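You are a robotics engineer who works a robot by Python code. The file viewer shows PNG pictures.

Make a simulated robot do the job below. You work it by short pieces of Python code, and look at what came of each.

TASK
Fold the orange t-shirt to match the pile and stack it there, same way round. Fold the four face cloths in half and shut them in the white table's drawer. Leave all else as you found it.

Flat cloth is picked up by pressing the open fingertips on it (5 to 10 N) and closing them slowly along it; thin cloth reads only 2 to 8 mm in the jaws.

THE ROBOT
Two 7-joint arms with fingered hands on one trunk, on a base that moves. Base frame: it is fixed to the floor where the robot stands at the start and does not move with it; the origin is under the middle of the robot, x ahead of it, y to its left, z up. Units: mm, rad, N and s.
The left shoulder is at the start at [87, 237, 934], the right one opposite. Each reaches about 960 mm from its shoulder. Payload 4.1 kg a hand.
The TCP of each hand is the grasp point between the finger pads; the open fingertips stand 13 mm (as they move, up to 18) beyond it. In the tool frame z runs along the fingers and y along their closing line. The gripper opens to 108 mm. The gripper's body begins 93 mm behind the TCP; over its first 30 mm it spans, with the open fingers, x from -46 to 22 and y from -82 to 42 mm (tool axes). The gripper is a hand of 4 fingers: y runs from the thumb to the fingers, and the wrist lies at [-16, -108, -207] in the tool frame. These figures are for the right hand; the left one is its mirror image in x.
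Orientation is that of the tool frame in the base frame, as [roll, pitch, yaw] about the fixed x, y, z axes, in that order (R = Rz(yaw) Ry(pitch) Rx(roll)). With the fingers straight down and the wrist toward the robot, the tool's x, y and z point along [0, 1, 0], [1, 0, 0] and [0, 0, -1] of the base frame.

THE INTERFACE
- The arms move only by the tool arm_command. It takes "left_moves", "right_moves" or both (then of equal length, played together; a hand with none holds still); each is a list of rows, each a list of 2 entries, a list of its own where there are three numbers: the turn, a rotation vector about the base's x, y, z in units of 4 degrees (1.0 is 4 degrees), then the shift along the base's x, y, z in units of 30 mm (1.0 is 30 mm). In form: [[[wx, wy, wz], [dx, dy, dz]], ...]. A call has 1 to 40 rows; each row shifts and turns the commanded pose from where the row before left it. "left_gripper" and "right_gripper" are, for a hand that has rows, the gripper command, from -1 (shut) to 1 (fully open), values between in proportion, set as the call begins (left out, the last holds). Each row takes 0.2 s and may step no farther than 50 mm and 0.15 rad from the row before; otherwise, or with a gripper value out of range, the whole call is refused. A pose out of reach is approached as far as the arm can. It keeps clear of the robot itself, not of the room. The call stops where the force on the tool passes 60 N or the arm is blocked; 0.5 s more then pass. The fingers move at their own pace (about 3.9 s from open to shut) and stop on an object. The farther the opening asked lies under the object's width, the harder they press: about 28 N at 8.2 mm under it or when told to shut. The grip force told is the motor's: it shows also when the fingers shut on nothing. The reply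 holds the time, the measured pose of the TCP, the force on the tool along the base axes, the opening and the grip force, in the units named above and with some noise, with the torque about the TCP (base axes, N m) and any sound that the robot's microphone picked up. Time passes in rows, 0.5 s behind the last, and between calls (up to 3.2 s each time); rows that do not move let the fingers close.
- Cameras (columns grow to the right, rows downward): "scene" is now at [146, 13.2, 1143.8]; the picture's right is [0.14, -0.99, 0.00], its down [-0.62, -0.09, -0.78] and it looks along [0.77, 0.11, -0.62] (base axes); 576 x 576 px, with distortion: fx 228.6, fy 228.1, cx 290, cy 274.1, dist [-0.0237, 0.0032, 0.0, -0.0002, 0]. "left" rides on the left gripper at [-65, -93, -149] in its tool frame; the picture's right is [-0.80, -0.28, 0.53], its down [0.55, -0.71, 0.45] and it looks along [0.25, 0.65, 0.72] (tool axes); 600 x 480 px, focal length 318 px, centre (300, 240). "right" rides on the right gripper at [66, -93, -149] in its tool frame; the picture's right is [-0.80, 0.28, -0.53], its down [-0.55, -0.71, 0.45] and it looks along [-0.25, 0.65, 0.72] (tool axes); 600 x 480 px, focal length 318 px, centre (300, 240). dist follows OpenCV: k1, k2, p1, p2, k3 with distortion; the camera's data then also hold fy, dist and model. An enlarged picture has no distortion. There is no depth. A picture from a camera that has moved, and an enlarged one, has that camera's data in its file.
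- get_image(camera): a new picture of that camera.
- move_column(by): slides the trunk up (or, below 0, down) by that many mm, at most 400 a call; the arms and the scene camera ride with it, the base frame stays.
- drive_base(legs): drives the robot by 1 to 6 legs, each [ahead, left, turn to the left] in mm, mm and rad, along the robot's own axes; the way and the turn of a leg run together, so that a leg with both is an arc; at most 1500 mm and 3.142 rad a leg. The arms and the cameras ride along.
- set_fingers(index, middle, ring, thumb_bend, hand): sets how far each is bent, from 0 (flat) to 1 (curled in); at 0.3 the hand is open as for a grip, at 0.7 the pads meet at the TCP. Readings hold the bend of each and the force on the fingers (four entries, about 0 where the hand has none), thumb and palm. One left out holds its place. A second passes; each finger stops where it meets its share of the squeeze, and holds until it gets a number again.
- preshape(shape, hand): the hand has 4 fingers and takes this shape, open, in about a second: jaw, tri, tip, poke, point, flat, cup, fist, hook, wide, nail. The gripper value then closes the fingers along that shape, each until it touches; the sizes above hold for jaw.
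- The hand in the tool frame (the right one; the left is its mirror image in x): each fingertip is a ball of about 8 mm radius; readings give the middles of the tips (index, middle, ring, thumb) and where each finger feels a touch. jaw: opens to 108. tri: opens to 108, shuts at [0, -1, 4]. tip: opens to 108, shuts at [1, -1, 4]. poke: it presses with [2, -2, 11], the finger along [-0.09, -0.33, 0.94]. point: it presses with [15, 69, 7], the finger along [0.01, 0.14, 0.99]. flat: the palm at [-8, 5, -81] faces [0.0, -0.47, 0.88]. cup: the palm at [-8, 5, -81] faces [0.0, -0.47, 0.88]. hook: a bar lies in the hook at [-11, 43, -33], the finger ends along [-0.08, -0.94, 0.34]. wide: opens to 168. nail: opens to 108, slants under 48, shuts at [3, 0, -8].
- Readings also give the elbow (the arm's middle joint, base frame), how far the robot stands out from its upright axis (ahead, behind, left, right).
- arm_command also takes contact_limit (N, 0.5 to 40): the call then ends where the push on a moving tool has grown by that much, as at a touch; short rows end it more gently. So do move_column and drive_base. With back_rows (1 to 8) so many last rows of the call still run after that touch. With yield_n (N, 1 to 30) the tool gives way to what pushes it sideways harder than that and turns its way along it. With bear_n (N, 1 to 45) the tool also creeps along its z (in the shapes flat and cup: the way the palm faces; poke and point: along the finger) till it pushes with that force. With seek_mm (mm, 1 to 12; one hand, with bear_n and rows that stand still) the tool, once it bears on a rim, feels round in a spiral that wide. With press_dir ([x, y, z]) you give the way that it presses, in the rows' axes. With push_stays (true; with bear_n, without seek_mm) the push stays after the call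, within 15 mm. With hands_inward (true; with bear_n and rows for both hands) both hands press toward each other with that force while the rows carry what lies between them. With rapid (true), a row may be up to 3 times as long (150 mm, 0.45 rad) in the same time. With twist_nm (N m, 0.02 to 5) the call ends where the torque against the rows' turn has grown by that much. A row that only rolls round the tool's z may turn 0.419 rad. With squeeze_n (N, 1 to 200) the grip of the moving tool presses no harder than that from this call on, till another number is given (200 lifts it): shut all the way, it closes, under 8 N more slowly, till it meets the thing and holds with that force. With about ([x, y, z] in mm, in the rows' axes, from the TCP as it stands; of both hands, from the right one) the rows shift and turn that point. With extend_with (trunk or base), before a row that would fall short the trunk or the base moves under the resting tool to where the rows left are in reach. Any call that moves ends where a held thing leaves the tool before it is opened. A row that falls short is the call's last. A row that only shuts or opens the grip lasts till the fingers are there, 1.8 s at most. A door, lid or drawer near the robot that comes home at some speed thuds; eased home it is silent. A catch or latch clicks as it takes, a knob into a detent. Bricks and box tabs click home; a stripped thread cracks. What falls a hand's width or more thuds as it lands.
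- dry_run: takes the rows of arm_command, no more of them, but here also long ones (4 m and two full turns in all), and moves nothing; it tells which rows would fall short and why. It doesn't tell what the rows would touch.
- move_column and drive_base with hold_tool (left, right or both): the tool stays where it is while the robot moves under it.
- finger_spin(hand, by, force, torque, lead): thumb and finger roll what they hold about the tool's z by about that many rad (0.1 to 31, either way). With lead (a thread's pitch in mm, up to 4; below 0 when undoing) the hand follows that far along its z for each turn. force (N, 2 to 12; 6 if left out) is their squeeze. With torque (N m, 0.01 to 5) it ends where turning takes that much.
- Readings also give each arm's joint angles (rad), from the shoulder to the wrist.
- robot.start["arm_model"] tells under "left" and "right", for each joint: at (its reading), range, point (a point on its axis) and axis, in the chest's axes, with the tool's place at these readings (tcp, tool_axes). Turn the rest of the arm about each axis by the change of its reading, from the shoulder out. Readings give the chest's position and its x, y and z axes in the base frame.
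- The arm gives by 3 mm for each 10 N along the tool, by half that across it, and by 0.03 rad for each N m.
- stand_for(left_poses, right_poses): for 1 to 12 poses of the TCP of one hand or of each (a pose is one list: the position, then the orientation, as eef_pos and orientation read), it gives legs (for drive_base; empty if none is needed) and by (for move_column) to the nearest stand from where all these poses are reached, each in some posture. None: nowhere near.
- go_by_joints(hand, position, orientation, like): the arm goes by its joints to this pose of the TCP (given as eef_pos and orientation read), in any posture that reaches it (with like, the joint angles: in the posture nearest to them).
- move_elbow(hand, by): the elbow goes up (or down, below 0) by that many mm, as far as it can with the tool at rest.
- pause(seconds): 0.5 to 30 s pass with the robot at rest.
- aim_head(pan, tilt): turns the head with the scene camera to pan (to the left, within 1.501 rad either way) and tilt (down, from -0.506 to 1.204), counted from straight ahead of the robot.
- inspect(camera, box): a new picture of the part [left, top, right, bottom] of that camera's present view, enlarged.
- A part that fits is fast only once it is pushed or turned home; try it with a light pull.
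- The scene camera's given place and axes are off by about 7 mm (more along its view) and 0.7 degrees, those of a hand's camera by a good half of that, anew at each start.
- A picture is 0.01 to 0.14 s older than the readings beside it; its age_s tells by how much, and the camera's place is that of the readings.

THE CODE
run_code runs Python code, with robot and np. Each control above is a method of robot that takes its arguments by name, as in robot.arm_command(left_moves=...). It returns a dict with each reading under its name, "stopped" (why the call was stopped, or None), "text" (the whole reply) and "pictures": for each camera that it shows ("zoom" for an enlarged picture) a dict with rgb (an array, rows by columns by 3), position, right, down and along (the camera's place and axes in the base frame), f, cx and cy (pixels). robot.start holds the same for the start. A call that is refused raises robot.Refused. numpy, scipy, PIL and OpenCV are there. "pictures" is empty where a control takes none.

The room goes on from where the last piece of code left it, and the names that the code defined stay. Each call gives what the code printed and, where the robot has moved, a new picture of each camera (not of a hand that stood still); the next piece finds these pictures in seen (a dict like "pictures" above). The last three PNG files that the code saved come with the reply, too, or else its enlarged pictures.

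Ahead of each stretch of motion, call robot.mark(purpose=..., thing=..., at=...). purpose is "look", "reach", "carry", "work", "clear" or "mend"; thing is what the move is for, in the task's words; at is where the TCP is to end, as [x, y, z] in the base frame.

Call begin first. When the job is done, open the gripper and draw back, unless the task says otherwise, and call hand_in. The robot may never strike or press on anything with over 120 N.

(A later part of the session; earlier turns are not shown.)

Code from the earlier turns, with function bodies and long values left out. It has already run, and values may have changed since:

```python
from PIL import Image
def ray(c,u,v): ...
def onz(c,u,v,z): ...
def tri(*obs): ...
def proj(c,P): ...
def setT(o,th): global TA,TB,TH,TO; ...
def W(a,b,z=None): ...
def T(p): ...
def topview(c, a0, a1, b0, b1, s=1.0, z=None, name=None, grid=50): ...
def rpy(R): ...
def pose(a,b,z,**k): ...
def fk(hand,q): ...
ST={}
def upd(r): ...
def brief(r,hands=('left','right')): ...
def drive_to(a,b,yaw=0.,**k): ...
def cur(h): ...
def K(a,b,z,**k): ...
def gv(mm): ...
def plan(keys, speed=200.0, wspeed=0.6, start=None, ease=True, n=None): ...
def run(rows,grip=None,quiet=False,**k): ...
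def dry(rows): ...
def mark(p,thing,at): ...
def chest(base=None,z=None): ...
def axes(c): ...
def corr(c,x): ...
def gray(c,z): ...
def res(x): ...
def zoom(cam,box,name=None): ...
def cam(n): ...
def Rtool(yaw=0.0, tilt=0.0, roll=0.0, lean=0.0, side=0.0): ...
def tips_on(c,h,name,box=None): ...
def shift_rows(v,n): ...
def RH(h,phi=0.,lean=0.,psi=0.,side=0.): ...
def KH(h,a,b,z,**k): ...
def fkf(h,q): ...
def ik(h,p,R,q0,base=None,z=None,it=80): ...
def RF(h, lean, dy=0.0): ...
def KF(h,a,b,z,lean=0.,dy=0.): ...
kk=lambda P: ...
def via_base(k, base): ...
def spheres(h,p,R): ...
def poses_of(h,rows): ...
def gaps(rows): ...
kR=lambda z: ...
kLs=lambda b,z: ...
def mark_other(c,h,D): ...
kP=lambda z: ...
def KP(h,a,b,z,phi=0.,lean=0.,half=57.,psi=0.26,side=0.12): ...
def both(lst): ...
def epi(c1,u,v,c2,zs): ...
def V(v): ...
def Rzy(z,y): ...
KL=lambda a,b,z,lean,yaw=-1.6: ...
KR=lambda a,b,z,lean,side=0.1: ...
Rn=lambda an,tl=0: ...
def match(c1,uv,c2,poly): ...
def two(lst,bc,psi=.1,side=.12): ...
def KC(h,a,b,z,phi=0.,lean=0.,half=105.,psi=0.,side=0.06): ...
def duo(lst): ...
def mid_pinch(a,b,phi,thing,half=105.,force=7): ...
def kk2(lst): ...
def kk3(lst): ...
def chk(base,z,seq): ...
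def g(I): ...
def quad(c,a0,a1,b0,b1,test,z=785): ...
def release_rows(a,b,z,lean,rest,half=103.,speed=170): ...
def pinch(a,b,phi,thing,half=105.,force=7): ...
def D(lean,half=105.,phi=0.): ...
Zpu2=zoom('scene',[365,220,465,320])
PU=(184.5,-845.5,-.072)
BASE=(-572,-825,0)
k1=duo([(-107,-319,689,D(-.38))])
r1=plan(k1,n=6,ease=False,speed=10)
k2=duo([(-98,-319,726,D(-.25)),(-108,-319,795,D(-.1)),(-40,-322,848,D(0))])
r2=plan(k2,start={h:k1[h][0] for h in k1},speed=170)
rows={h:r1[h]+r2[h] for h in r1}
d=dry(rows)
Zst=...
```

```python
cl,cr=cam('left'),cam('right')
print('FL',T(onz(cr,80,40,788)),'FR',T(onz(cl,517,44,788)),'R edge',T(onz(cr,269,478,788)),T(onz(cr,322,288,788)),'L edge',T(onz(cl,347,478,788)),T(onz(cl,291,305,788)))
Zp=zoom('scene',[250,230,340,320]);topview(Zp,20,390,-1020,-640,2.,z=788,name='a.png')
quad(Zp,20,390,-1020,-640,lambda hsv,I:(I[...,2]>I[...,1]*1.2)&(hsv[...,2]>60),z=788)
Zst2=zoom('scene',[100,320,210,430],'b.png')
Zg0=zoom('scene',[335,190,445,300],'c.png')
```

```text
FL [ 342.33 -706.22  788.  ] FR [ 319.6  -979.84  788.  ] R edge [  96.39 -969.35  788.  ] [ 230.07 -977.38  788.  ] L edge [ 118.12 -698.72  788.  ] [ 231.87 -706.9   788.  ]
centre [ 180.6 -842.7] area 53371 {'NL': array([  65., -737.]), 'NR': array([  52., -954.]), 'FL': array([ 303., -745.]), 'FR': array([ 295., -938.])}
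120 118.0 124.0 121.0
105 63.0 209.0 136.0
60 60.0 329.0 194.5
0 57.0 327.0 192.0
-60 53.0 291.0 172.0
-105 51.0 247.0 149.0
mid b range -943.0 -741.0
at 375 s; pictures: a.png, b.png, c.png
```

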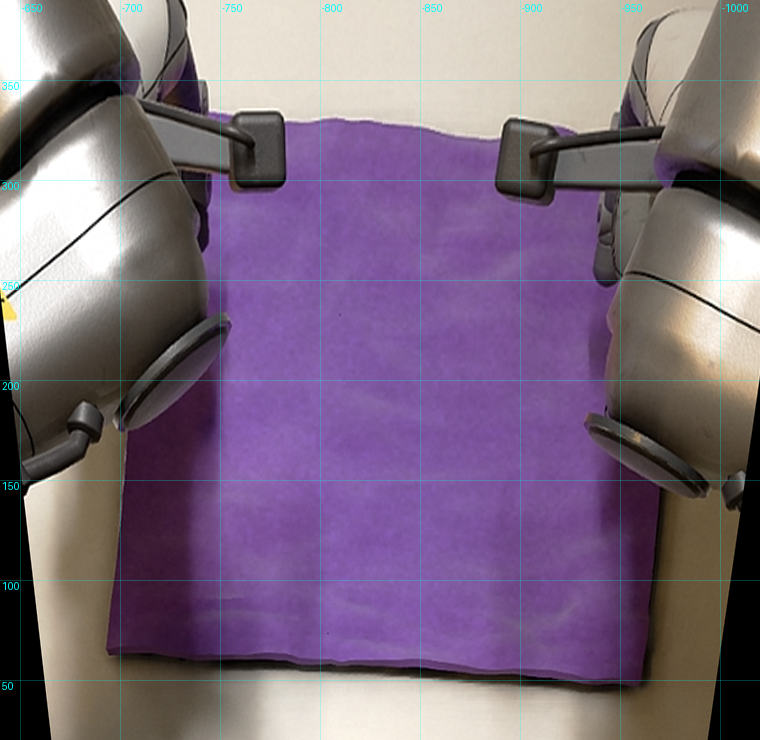

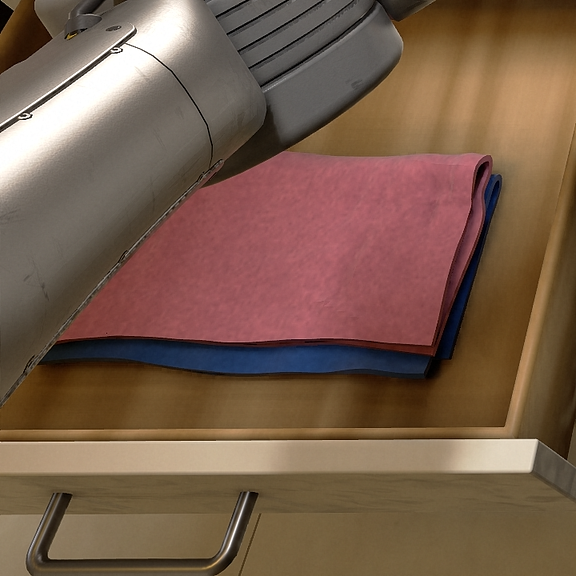

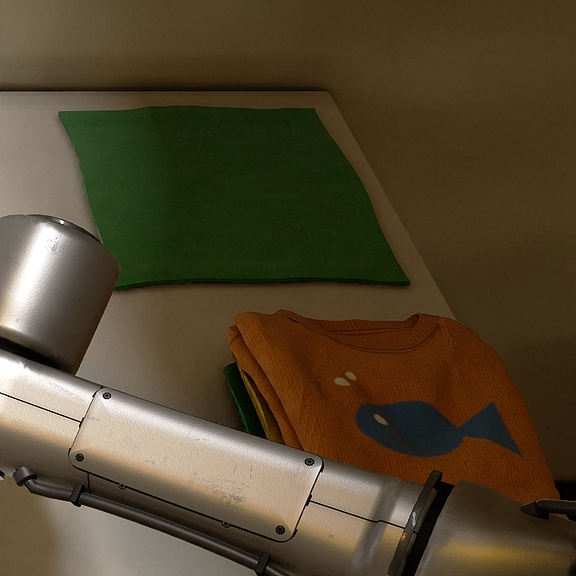

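```python
for nm,p1,p2 in[('red near R top',(434,369),(432,346)),('red far R top',(428,217),(487,155)),('blue near R top',(432,394),(426,374)),('blue near R bottom layer',(440,381),(451,358))]:
    p,e=tri((Zst,*p1),(Zst2,*p2));print(nm,T(p),np.round(e,1))
r=pinch(185,-839,-.07,'purple face cloth')
zoom('left',[200,200,450,400],'a.png');zoom('right',[150,200,400,400],'b.png');
```

```text
red near R top [-220.27 -448.03  663.46] [0.1 0.1]
red far R top [ -97.22 -454.68  677.72] [0.8 0.8]
blue near R top [-235.88 -445.73  654.7 ] [0.7 0.7]
blue near R bottom layer [-223.36 -455.03  644.46] [0.3 0.3]
DRY: every row is in reach
left fingertips at the last pose, as now bent (base frame): [[986.0, -237.0, 793.0], [979.0, -220.0, 792.0], [975.0, -202.0, 795.0], [917.0, -246.0, 793.0]]
right fingertips at the last pose, as now bent (base frame): [[1043.0, -420.0, 792.0], [1048.0, -437.0, 791.0], [1053.0, -454.0, 794.0], [981.0, -451.0, 793.0]]
  >> ["left joints allow a turn about the tool's z of: [0.698, -0.873]", "right joints allow a turn about the tool's z of: [1.047, -0.698]"]
t=377.6 stopped=None
 left: T[ 192.36 -735.95  794.9 ] F[-0.2, -0.5, 6.9] w=52.4 gf=0.0 ff=[0.0, 0.0, 0.0, 0.1, 0.1, 0.0] elbT[-206.52 -526.49 1053.  ]
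 right: T[ 177.8  -944.41  795.3 ] F[-0.8, -0.2, 7.6] w=51.7 gf=0.1 ff=[0.0, 0.0, 0.1, 0.1, 0.1, 0.1] elbT[ -206.69 -1160.1   1073.  ]
  >> ["left joints allow a turn about the tool's z of: [0.698, -0.873]", "right joints allow a turn about the tool's z of: [1.047, -0.698]"]
t=382.9 stopped=None
 left: T[ 192.94 -736.39  796.3 ] F[1.4, -1.2, 6.7] w=0.0 gf=15.2 ff=[0.0, 0.0, 0.0, 0.0, 0.0, 0.0] elbT[-205.59 -526.86 1053.  ]
 right: T[ 177.19 -944.06  795.9 ] F[-3.1, 1.7, 7.4] w=0.0 gf=15.3 ff=[0.0, 0.0, 0.1, 0.0, 0.1, 0.0] elbT[ -206.69 -1160.1   1073.  ]
  >> ["left joints allow a turn about the tool's z of: [0.698, -0.873]", "right joints allow a turn about the tool's z of: [1.047, -0.698]"]
[[-7.8, 3.2, 5.0], [9.8, 6.3, 3.8], [27.1, 1.0, 0.8], [-0.2, -12.6, 4.4]] [[9.0, 2.4, 4.3], [-9.7, 4.5, 3.1], [-27.6, 0.7, 0.3], [0.7, -15.4, 4.1]]
at 383 s; pictures: scene, right, left, a.png, b.png
```

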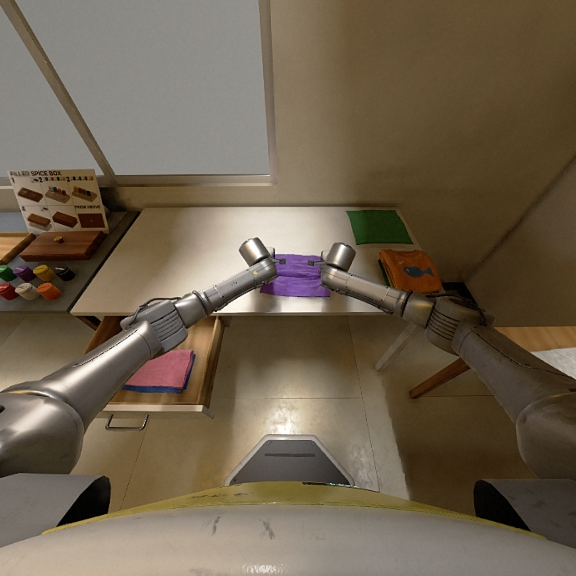

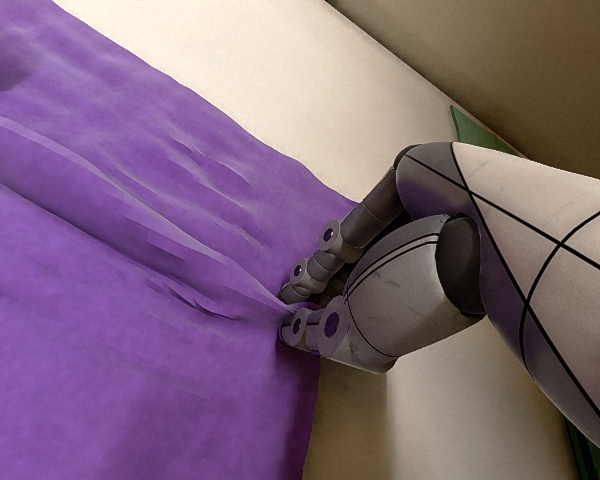

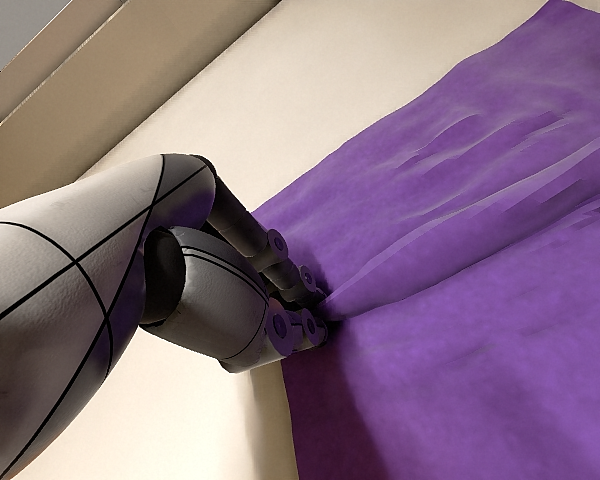

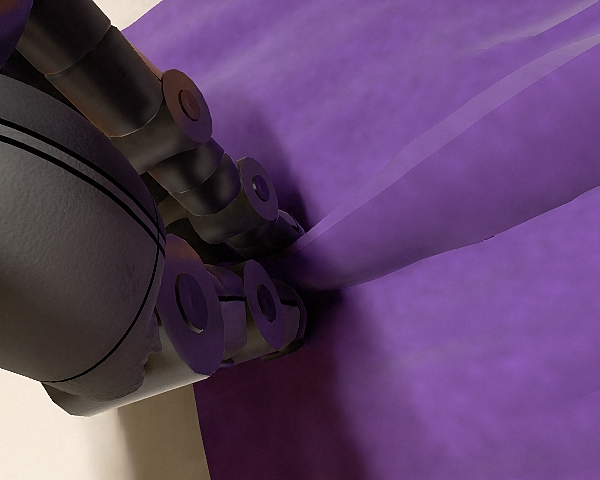

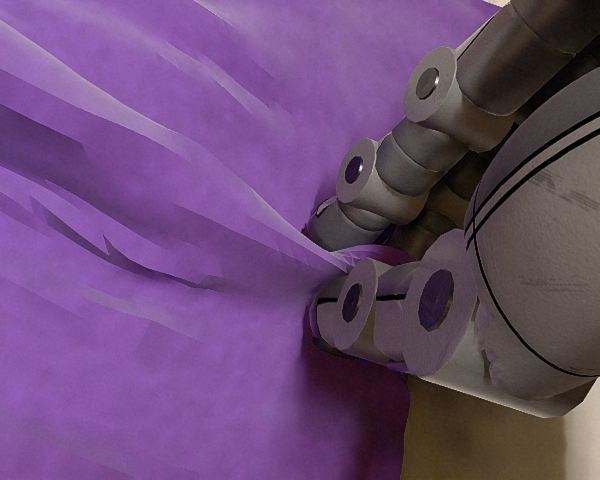

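```python
BASE=(-625,-318,0)
mark('work','purple face cloth',KC('right',150,-835,945,**D(0))[0])
k1=duo([(185,-840,850,D(0,105,-.07)),(180,-839,918,D(0,105,-.065)),(140,-836,948,D(0,105,-.05)),(0,-825,946,D(0,105,-.02))])
for h in k1:k1[h].append(via_base(KC(h,-150,-320,915,**D(-.03)),BASE))
rows=plan(k1,speed=150,wspeed=.5);d=dry(rows);gaps(rows)
if 'every row' in d['text']:
    r=run(rows)
    if min(ST['left_grip_force'],ST['right_grip_force'])>10 and not r['stopped']:
        mark('carry','purple face cloth',KC('right',-112,-319,694,**D(-.38))[0])
        r=drive_to(*BASE);brief(r)
        if min(ST['left_grip_force'],ST['right_grip_force'])>10 and not r['stopped']:
            rows=plan(duo([(-185,-319,875,D(-.07)),(-206,-319,826,D(-.12))]),speed=130);d=dry(rows)
            if 'every row' in d['text']:
                r=run(rows)
    A=zoom('left',[240,280,440,440],'a.png');B=zoom('right',[150,280,350,440],'b.png');C=zoom('scene',[240,320,350,410],'c.png')
```

```text
DRY: every row is in reach
left fingertips at the last pose, as now bent (base frame): [[676.0, -332.0, 908.0], [673.0, -314.0, 907.0], [662.0, -300.0, 909.0], [659.0, -330.0, 908.0]]
right fingertips at the last pose, as now bent (base frame): [[747.0, -513.0, 909.0], [754.0, -530.0, 908.0], [758.0, -547.0, 911.0], [733.0, -528.0, 909.0]]
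min gap 48 at 0 lowest body z 834 at 0
t=386.8 stopped=None
 left: T[ -99.64 -715.3   911.5 ] F[2.1, -0.6, 2.5] w=0.0 gf=14.3 ff=[0.0, 0.1, 0.1, 0.1, 0.0, 0.1] elbT[-340.   -401.16  998.  ]
 right: T[-100.91 -926.06  912.1 ] F[0.4, 3.7, 0.5] w=0.0 gf=14.6 ff=[0.0, 0.0, 0.0, 0.0, 0.0, 0.0] elbT[ -298.   -1272.54  1059.  ]
  >> ["left joints allow a turn about the tool's z of: [5.585, -0.349]", "right joints allow a turn about the tool's z of: [0.524, -1.571]"]
base T [-622.73 -318.51    0.  ] yaw -0.001 None
t=390.5 stopped=None
 left: T[-150.81 -216.02  911.7 ] F[1.9, -1.6, 1.0] w=0.0 gf=14.8 ff=[0.1, 0.0, 0.1, 0.0, 0.0, 0.0] elbT[-392.36   98.38  999.  ]
 right: T[-151.29 -427.2   912.3 ] F[-0.5, 2.1, -0.6] w=0.0 gf=14.8 ff=[0.0, 0.1, 0.0, 0.0, 0.0, 0.0] elbT[-346.64 -774.46 1059.  ]
DRY: every row is in reach
left fingertips at the last pose, as now bent (base frame): [[395.0, 95.0, 822.0], [390.0, 113.0, 821.0], [380.0, 127.0, 823.0], [377.0, 97.0, 823.0]]
right fingertips at the last pose, as now bent (base frame): [[465.0, -84.0, 821.0], [472.0, -101.0, 822.0], [476.0, -118.0, 824.0], [452.0, -98.0, 824.0]]
t=392.2 stopped=None
 left: T[-205.85 -214.21  826.3 ] F[0.1, 0.4, 3.0] w=0.0 gf=15.0 ff=[0.0, 0.1, 0.0, 0.0, 0.0, 0.0] elbT[-449.61  105.77  979.  ]
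 right: T[-205.78 -423.46  826.2 ] F[-1.1, 0.3, 0.8] w=0.0 gf=15.1 ff=[0.0, 0.1, 0.0, 0.0, 0.0, 0.0] elbT[-393.81 -774.24 1027.  ]
  >> ["left joints allow a turn about the tool's z of: [5.76, -0.698]", "right joints allow a turn about the tool's z of: [0.698, -1.745]"]
at 393 s; pictures: scene, right, left, a.png, b.png, c.png
```

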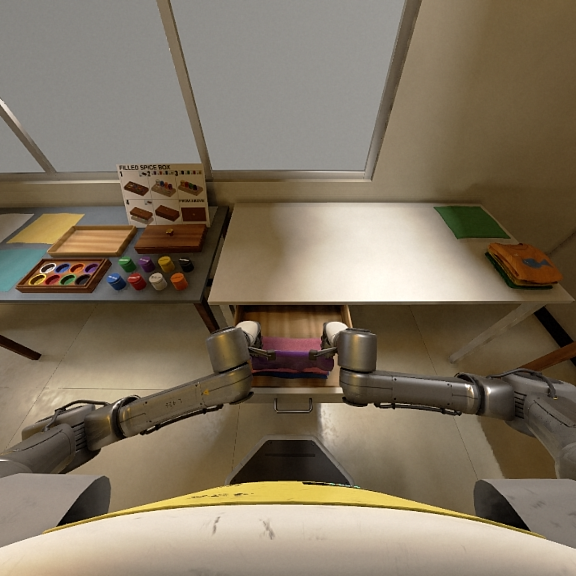

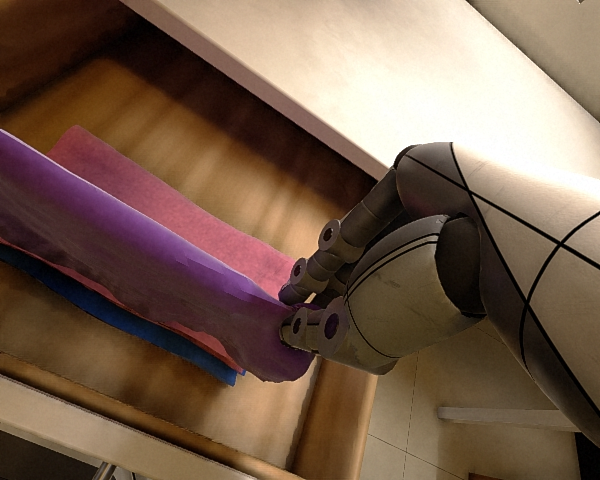

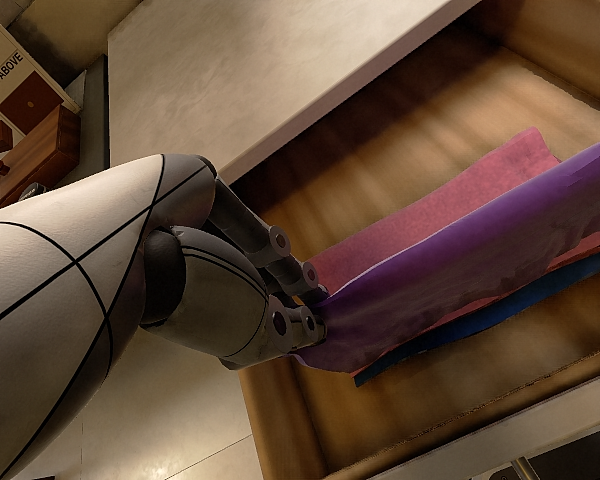

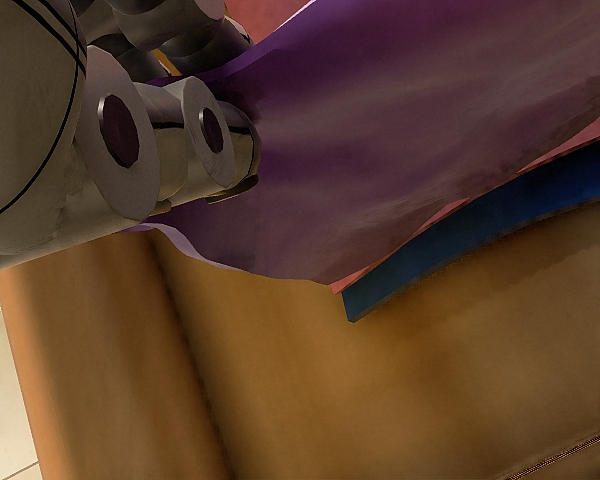

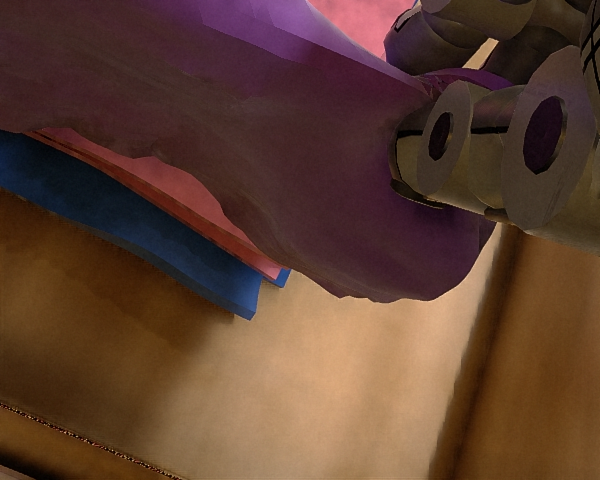

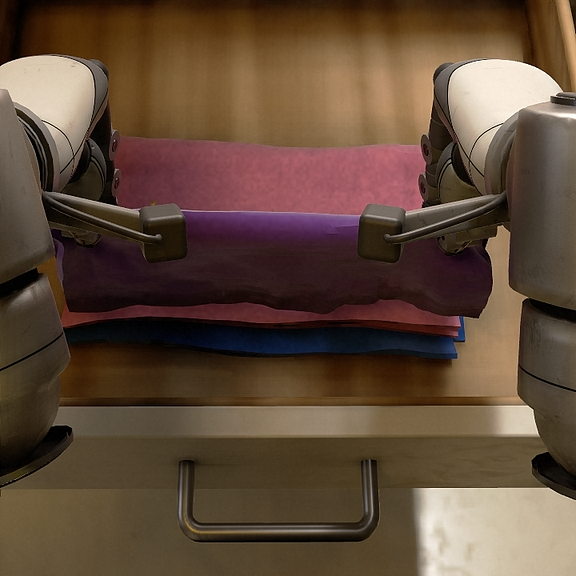

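```python
for p1,p2 in[((340,297),(476,318)),((152,157),(374,303)),((222,212),(424,309)),((72,128),(337,303))]:
    p,e=tri((B,*p1),(C,*p2));print(T(p),np.round(e,1))
p,e=tri((A,326,285),(C,72,310));print(T(p),np.round(e,1))
for u,v in[(100,310),(200,305),(300,311),(400,300),(476,318)]:
    print([T(onz(C,u,v,z)).round() for z in(700,720)])
def bright(z,g=0.6): return Image.fromarray((255*(z['rgb']/255.)**g).astype(np.uint8))
bright(zoom('scene',[255,352,340,392])).save('a.png');bright(zoom('right',[0,180,320,436])).save('b.png');bright(zoom('left',[280,180,600,436])).save('c.png')
```

```text
[-233.29 -451.09  721.88] [1.8 1.8]
[-214.63 -390.86  688.63] [1.7 1.7]
[-218.85 -420.54  688.12] [1.6 1.6]
[-218.26 -366.09  696.45] [2.3 2.3]
[-227.46 -192.56  712.81] [0.4 0.4]
[array([-224., -209.,  700.]), array([-230., -212.,  720.])]
[array([-220., -274.,  700.]), array([-227., -275.,  720.])]
[array([-224., -339.,  700.]), array([-230., -339.,  720.])]
[array([-216., -405.,  700.]), array([-223., -403.,  720.])]
[array([-228., -454.,  700.]), array([-234., -450.,  720.])]
at 393 s; pictures: a.png, b.png, c.png
```

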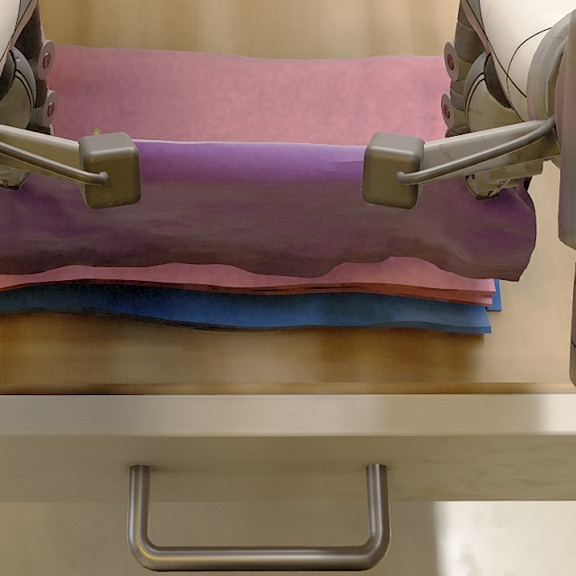

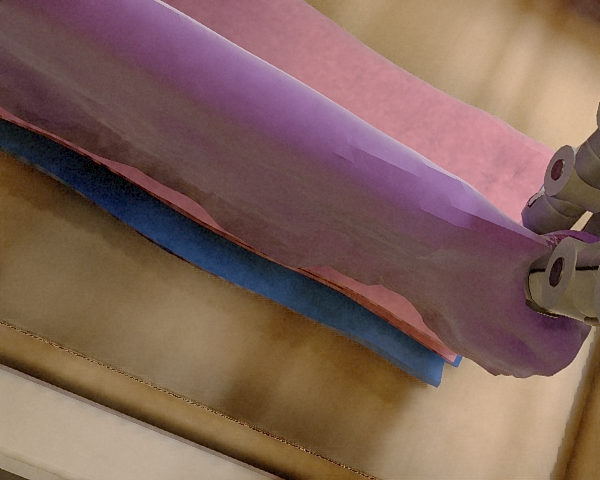

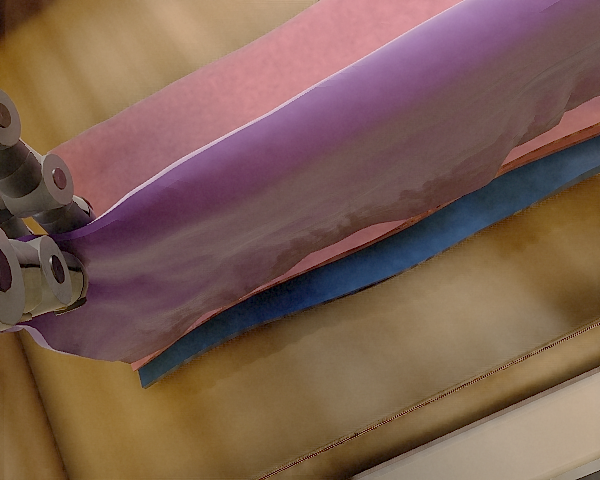

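```python
rows=plan(duo([(-209,-317,801,D(-.2)),(-178,-317,758,D(-.28)),(-140,-317,713,D(-.36)),(-112,-317,693,D(-.38))]),speed=95,wspeed=.4);d=dry(rows);gaps(rows)
if 'every row' in d['text']:
    r=run(rows)
    bright(zoom('scene',[230,290,360,420]),.75).save('c.png')
```

```text
DRY: every row is in reach
left fingertips at the last pose, as now bent (base frame): [[481.0, 128.0, 687.0], [475.0, 148.0, 685.0], [466.0, 163.0, 690.0], [464.0, 134.0, 693.0]]
right fingertips at the last pose, as now bent (base frame): [[551.0, -49.0, 688.0], [558.0, -66.0, 688.0], [563.0, -83.0, 691.0], [539.0, -63.0, 694.0]]
min gap 48 at 0 lowest body z 702 at 11
t=396.1 stopped=None
 left: T[-112.27 -211.68  692.9 ] F[2.9, -0.5, 1.0] w=0.0 gf=15.4 ff=[0.1, 0.0, 0.0, 0.1, 0.1, 0.0] elbT[-378.29   52.05  983.  ]
 right: T[-111.96 -422.2   693.3 ] F[-1.5, 1.5, 0.0] w=0.0 gf=14.6 ff=[0.0, 0.1, 0.0, 0.0, 0.0, 0.1] elbT[-334.27 -712.72 1025.  ]
  >> ["left joints allow a turn about the tool's z of: [2.094, -0.873]", "right joints allow a turn about the tool's z of: [1.047, -0.873]"]
at 396 s; pictures: scene, right, left, c.png
```

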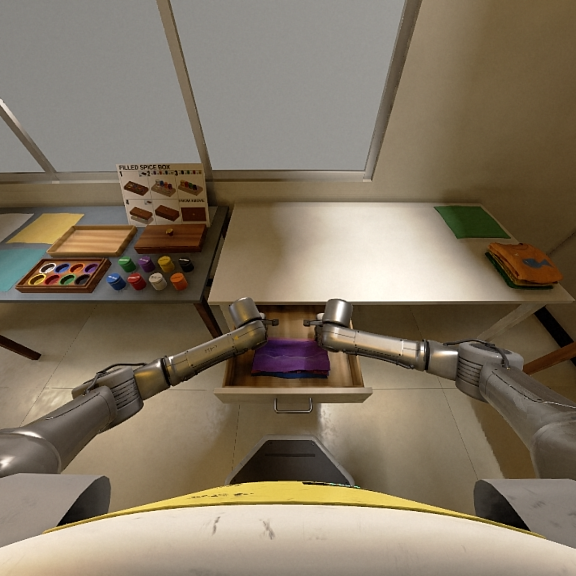

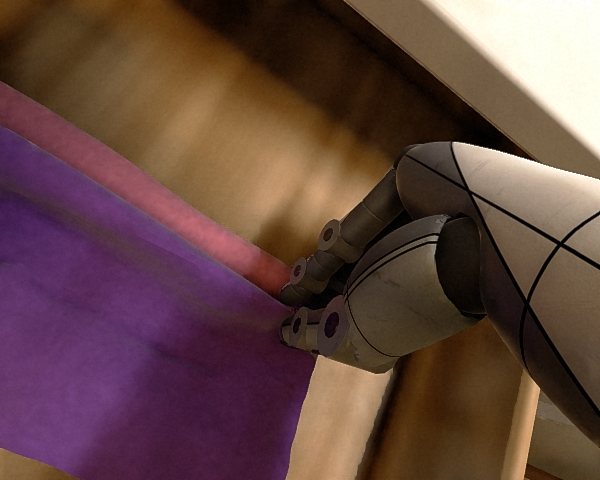

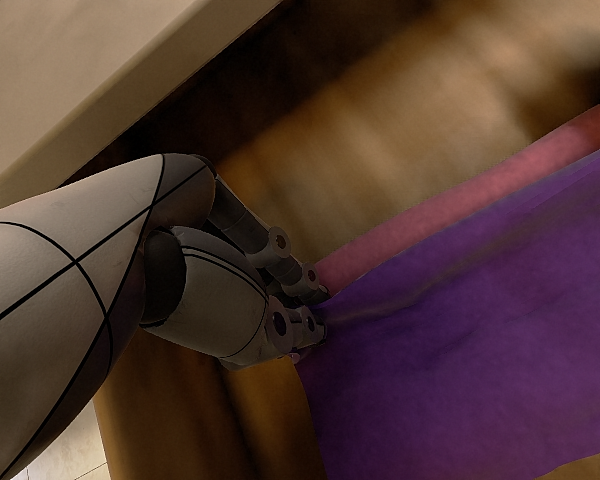

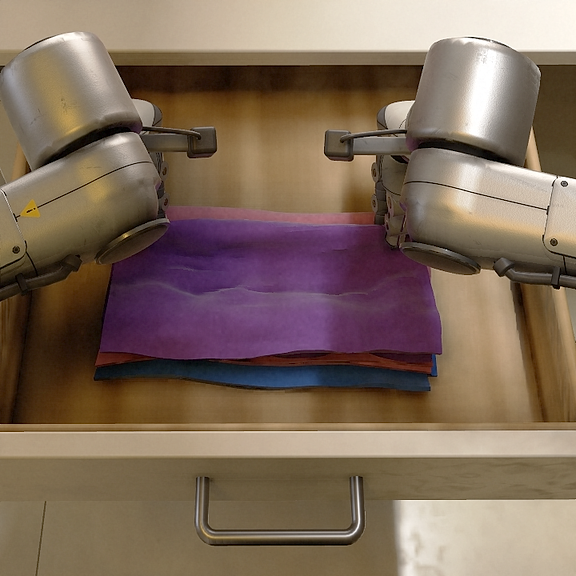

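```python
Zq=zoom('scene',[245,325,340,390]);bright(Zq,.6).resize((1152,1152),Image.LANCZOS).crop((0,150,1152,1000)).save('a.png')
bright(zoom('right',[0,150,400,480]),.6).save('b.png');bright(zoom('left',[200,150,600,480]),.6).save('c.png')
```

```text
at 396 s; pictures: a.png, b.png, c.png
```

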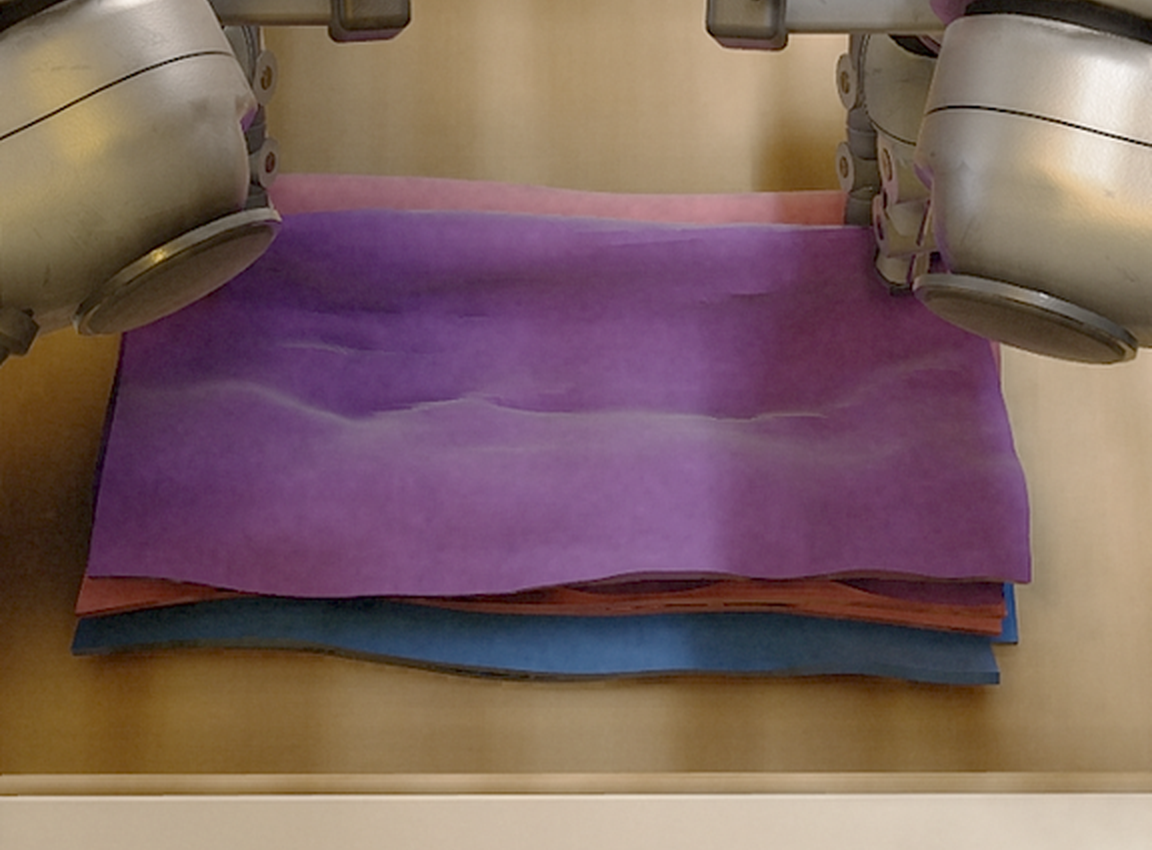

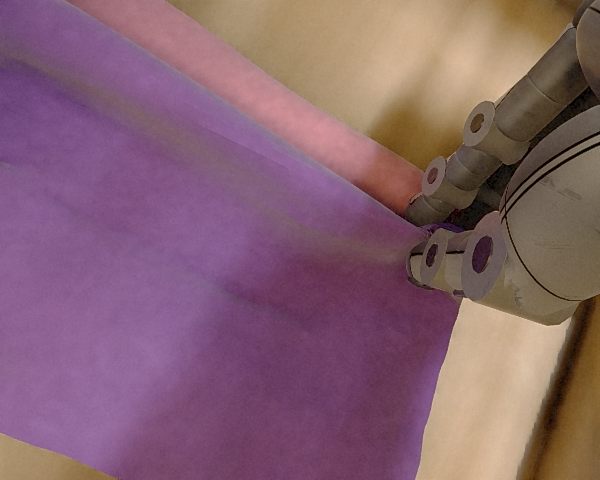

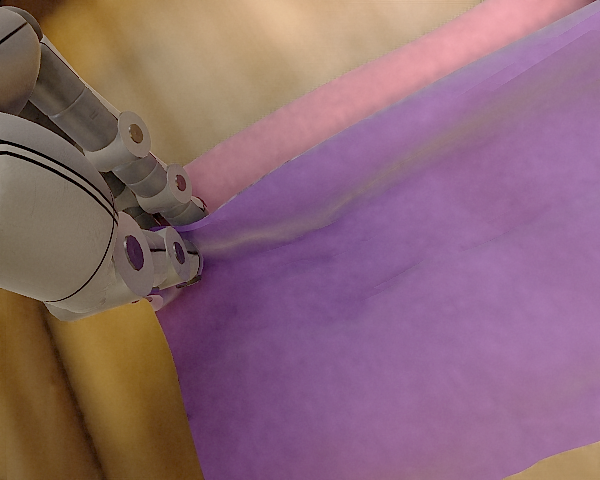

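```python
def avgzoom(camn,box,n=4):
    zs=[zoom(camn,box) for i in range(n)];z=dict(zs[0]);z['rgb']=np.mean([q['rgb'] for q in zs],0).astype(np.uint8);return z
Z1=avgzoom('scene',[285,338,335,388]);Z2=avgzoom('scene',[243,338,293,388])
bright(Z1,.55).resize((1000,1000),Image.LANCZOS).save('a.png');bright(Z2,.55).resize((1000,1000),Image.LANCZOS).save('b.png')
cl,cr=cam('left'),cam('right')
I=Image.new('RGB',(1280,880))
for i,c in enumerate((cl,cr,Zq)):
    t=topview(c,-270,-50,-480,-160,2,z=680);I.paste(t,((i%2)*640,(i//2)*440))
I.save('c.png')
```

```text
at 396 s; pictures: a.png, b.png, c.png
```

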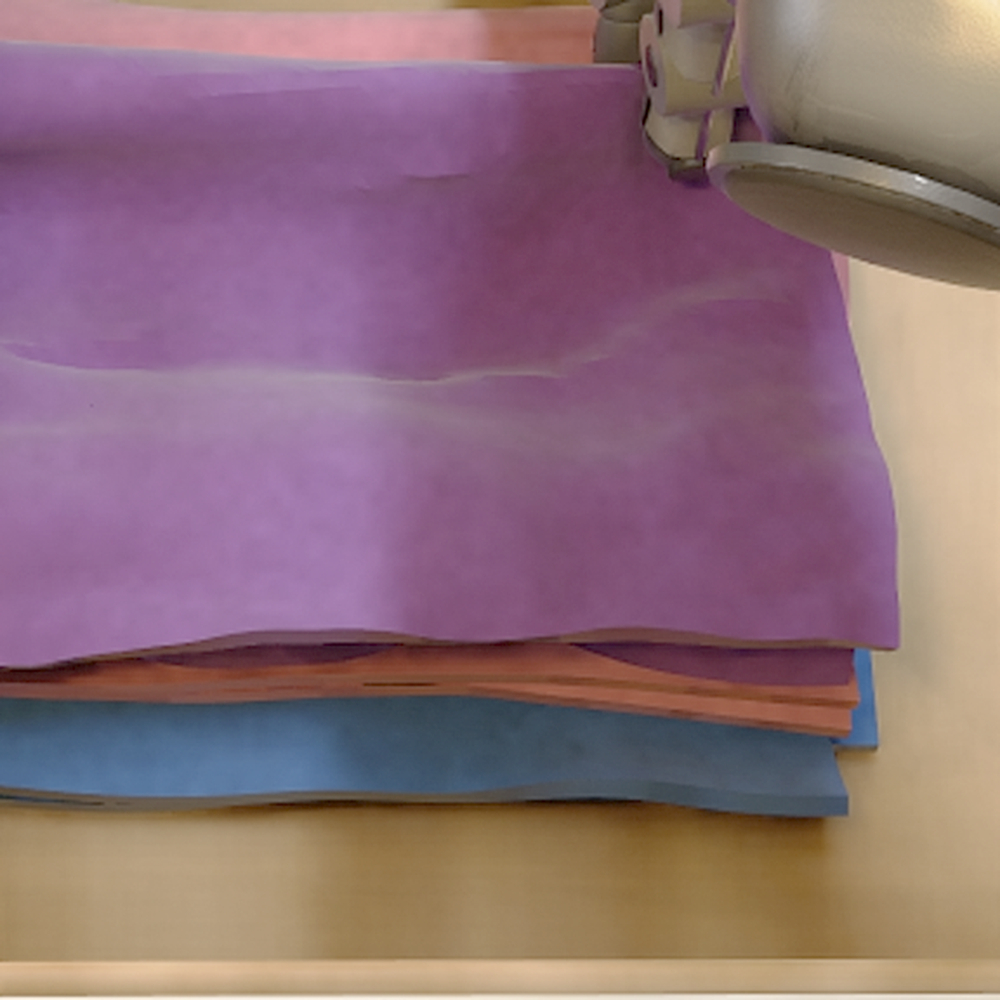

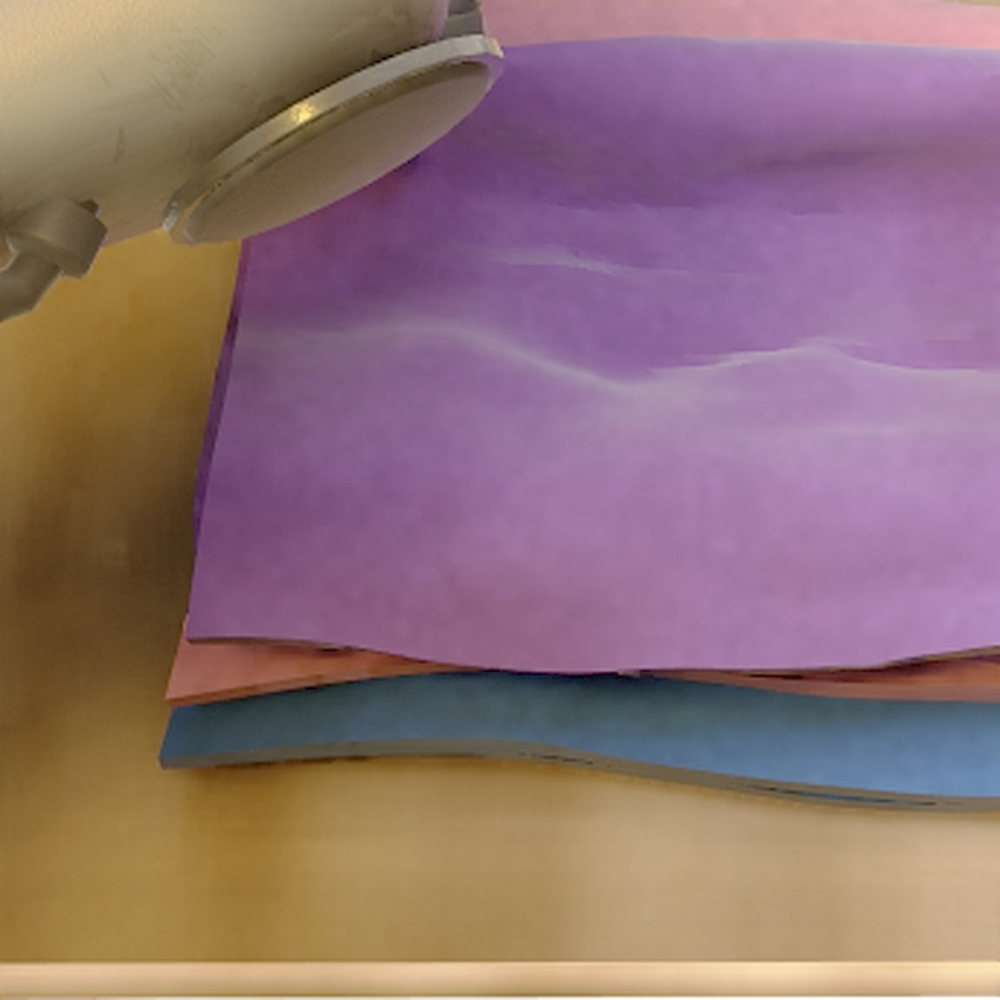

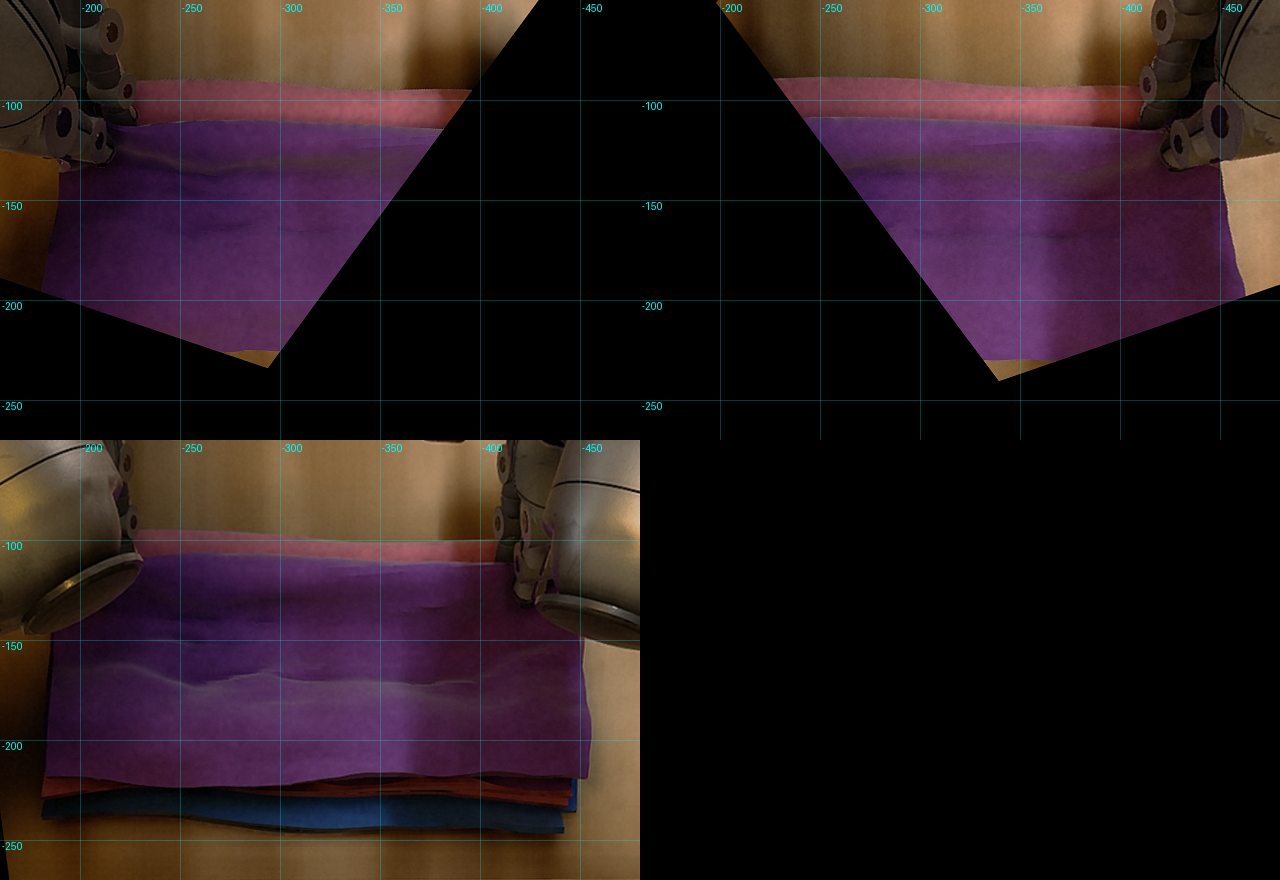

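```python
def edge_gap(rows):
    # least distance of the hands' spheres to the table top's front edge (z 755..782)
    best=1e9
    for h in rows:
        for p,R in poses_of(h,rows[h]):
            S,r=spheres(h,p,R)
            for s,rr in zip(S,r):
                t=T(s);da=max(-1-t[0],0);dz=max(755-t[2],t[2]-782,0);best=min(best,np.hypot(da,dz)-rr)
    print('edge gap',round(best));return best
rows=plan(duo([(-90,-317,697,D(-.27))]),speed=30,wspeed=.2);d=dry(rows);edge_gap(rows)
mark('work','purple face cloth',KC('right',-90,-317,697,**D(-.27))[0])
if 'every row' in d['text']:
    r=run(rows)
    Zq=avgzoom('scene',[245,320,340,390]);bright(Zq,.6).resize((1152,1152),Image.LANCZOS).crop((0,150,1152,1000)).save('a.png')
```

```text
DRY: every row is in reach
left fingertips at the last pose, as now bent (base frame): [[502.0, 136.0, 693.0], [496.0, 157.0, 690.0], [487.0, 172.0, 694.0], [485.0, 142.0, 696.0]]
right fingertips at the last pose, as now bent (base frame): [[571.0, -40.0, 693.0], [578.0, -58.0, 692.0], [583.0, -74.0, 695.0], [559.0, -54.0, 696.0]]
edge gap 19
t=397.9 stopped=None
 left: T[ -90.34 -212.43  696.3 ] F[1.1, 0.1, 2.9] w=0.0 gf=14.9 ff=[0.0, 0.0, 0.0, 0.0, 0.0, 0.0] elbT[-380.89   50.92  981.9 ]
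 right: T[ -90.34 -422.4   696.6 ] F[-0.4, 0.3, -1.0] w=0.0 gf=15.1 ff=[0.0, 0.1, 0.0, 0.1, 0.0, 0.0] elbT[-339.29 -711.83 1020.  ]
  >> ["left joints allow a turn about the tool's z of: [2.094, -0.873]", "right joints allow a turn about the tool's z of: [1.047, -0.873]"]
at 398 s; pictures: scene, right, left, a.png
```

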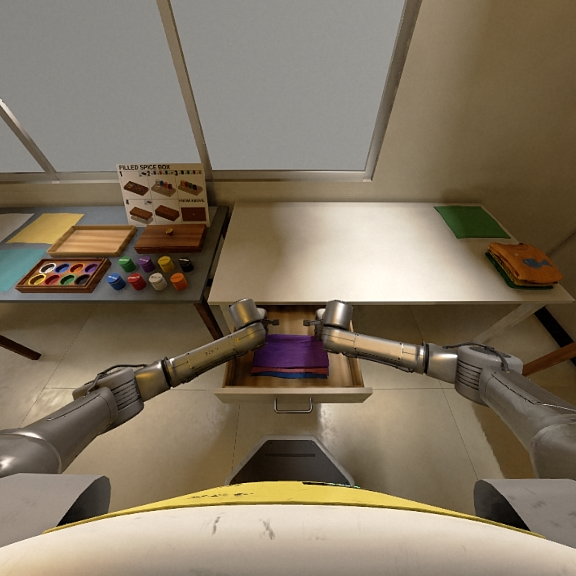

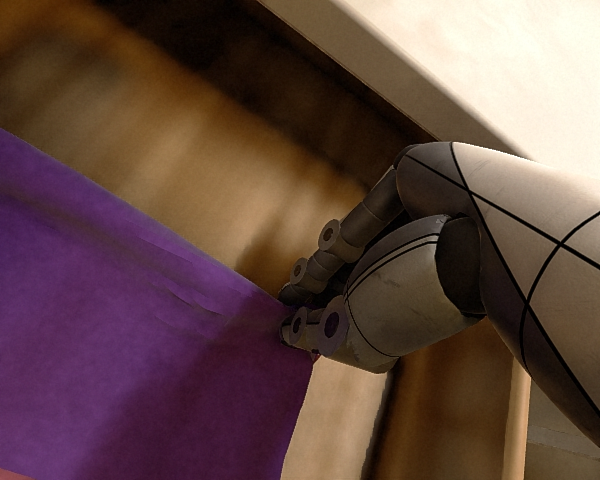

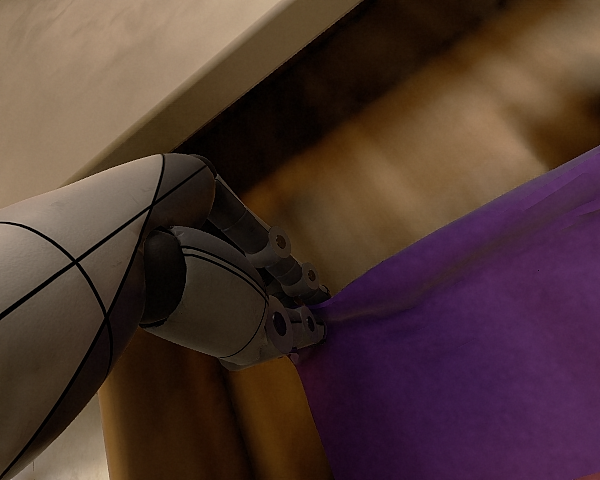

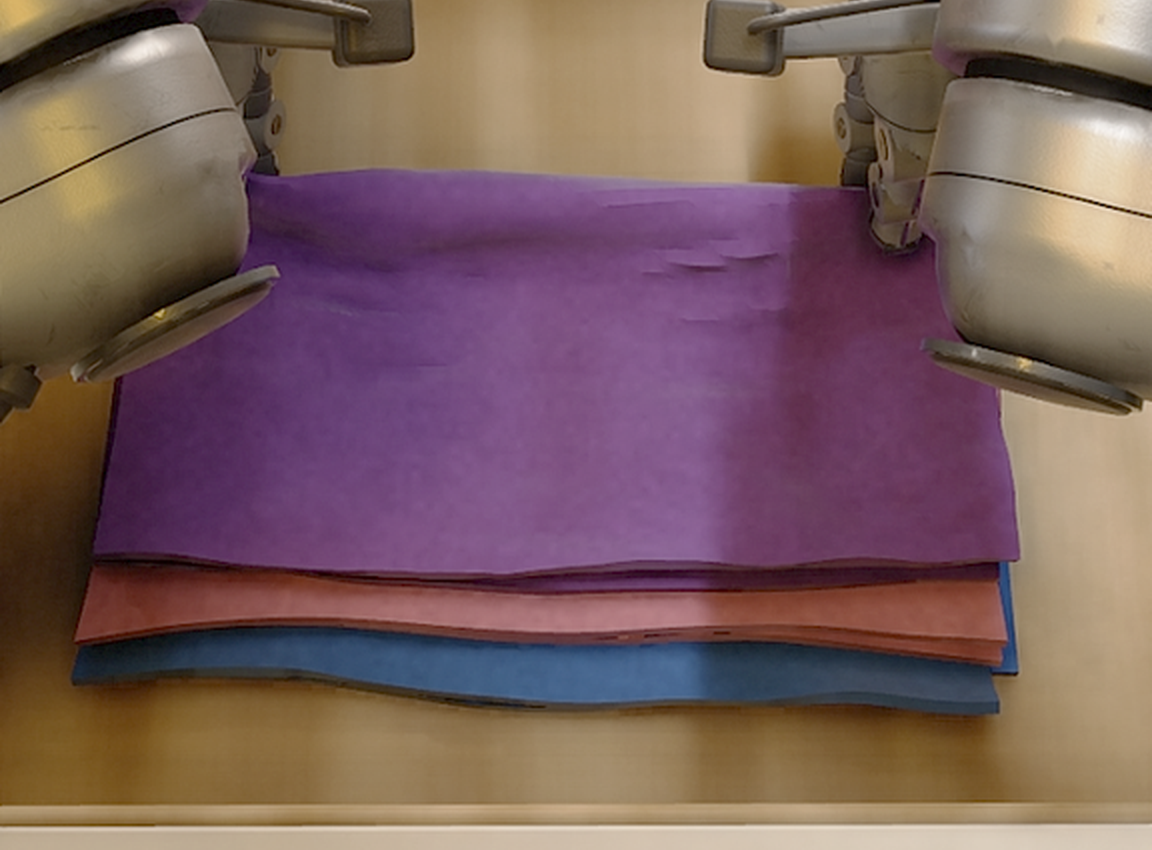

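```python
Z1=avgzoom('scene',[295,345,335,385]);bright(Z1,.55).resize((900,900),Image.LANCZOS).save('a.png')
topview(Zg0,330,700,-1440,-1080,2.,z=786,name='b.png')
Zg1=zoom('scene',[425,190,525,290]);topview(Zg1,330,700,-1440,-1080,2.,z=786,name='c.png')
gt=lambda hsv,I:(I[...,1]>I[...,0]*1.15)
quad(Zg0,330,700,-1440,-1080,gt,z=786);quad(Zg1,330,700,-1440,-1080,gt,z=786);
```

```text
centre [  511.9 -1259.1] area 74684 {'NL': array([  364., -1125.]), 'NR': array([  373., -1392.]), 'FL': array([  642., -1119.]), 'FR': array([  649., -1390.])}
135 364.0 642.0 503.0
120 366.0 643.0 504.5
105 370.0 644.0 507.0
60 374.0 648.0 511.0
0 374.0 654.0 514.0
-60 376.0 650.0 513.0
-105 373.0 650.0 511.5
-120 372.0 649.0 510.5
-135 373.0 603.0 488.0
mid b range -1398.0 -1122.0
centre [  512.  -1263.1] area 76556 {'NL': array([  364., -1123.]), 'NR': array([  377., -1401.]), 'FL': array([  643., -1124.]), 'FR': array([  651., -1397.])}
135 364.0 644.0 504.0
120 367.0 644.0 505.5
105 371.0 645.0 508.0
60 375.0 649.0 512.0
0 375.0 655.0 515.0
-60 377.0 651.0 514.0
-105 373.0 651.0 512.0
-120 373.0 651.0 512.0
-135 373.0 651.0 512.0
mid b range -1405.0 -1125.0
at 398 s; pictures: a.png, b.png, c.png
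```

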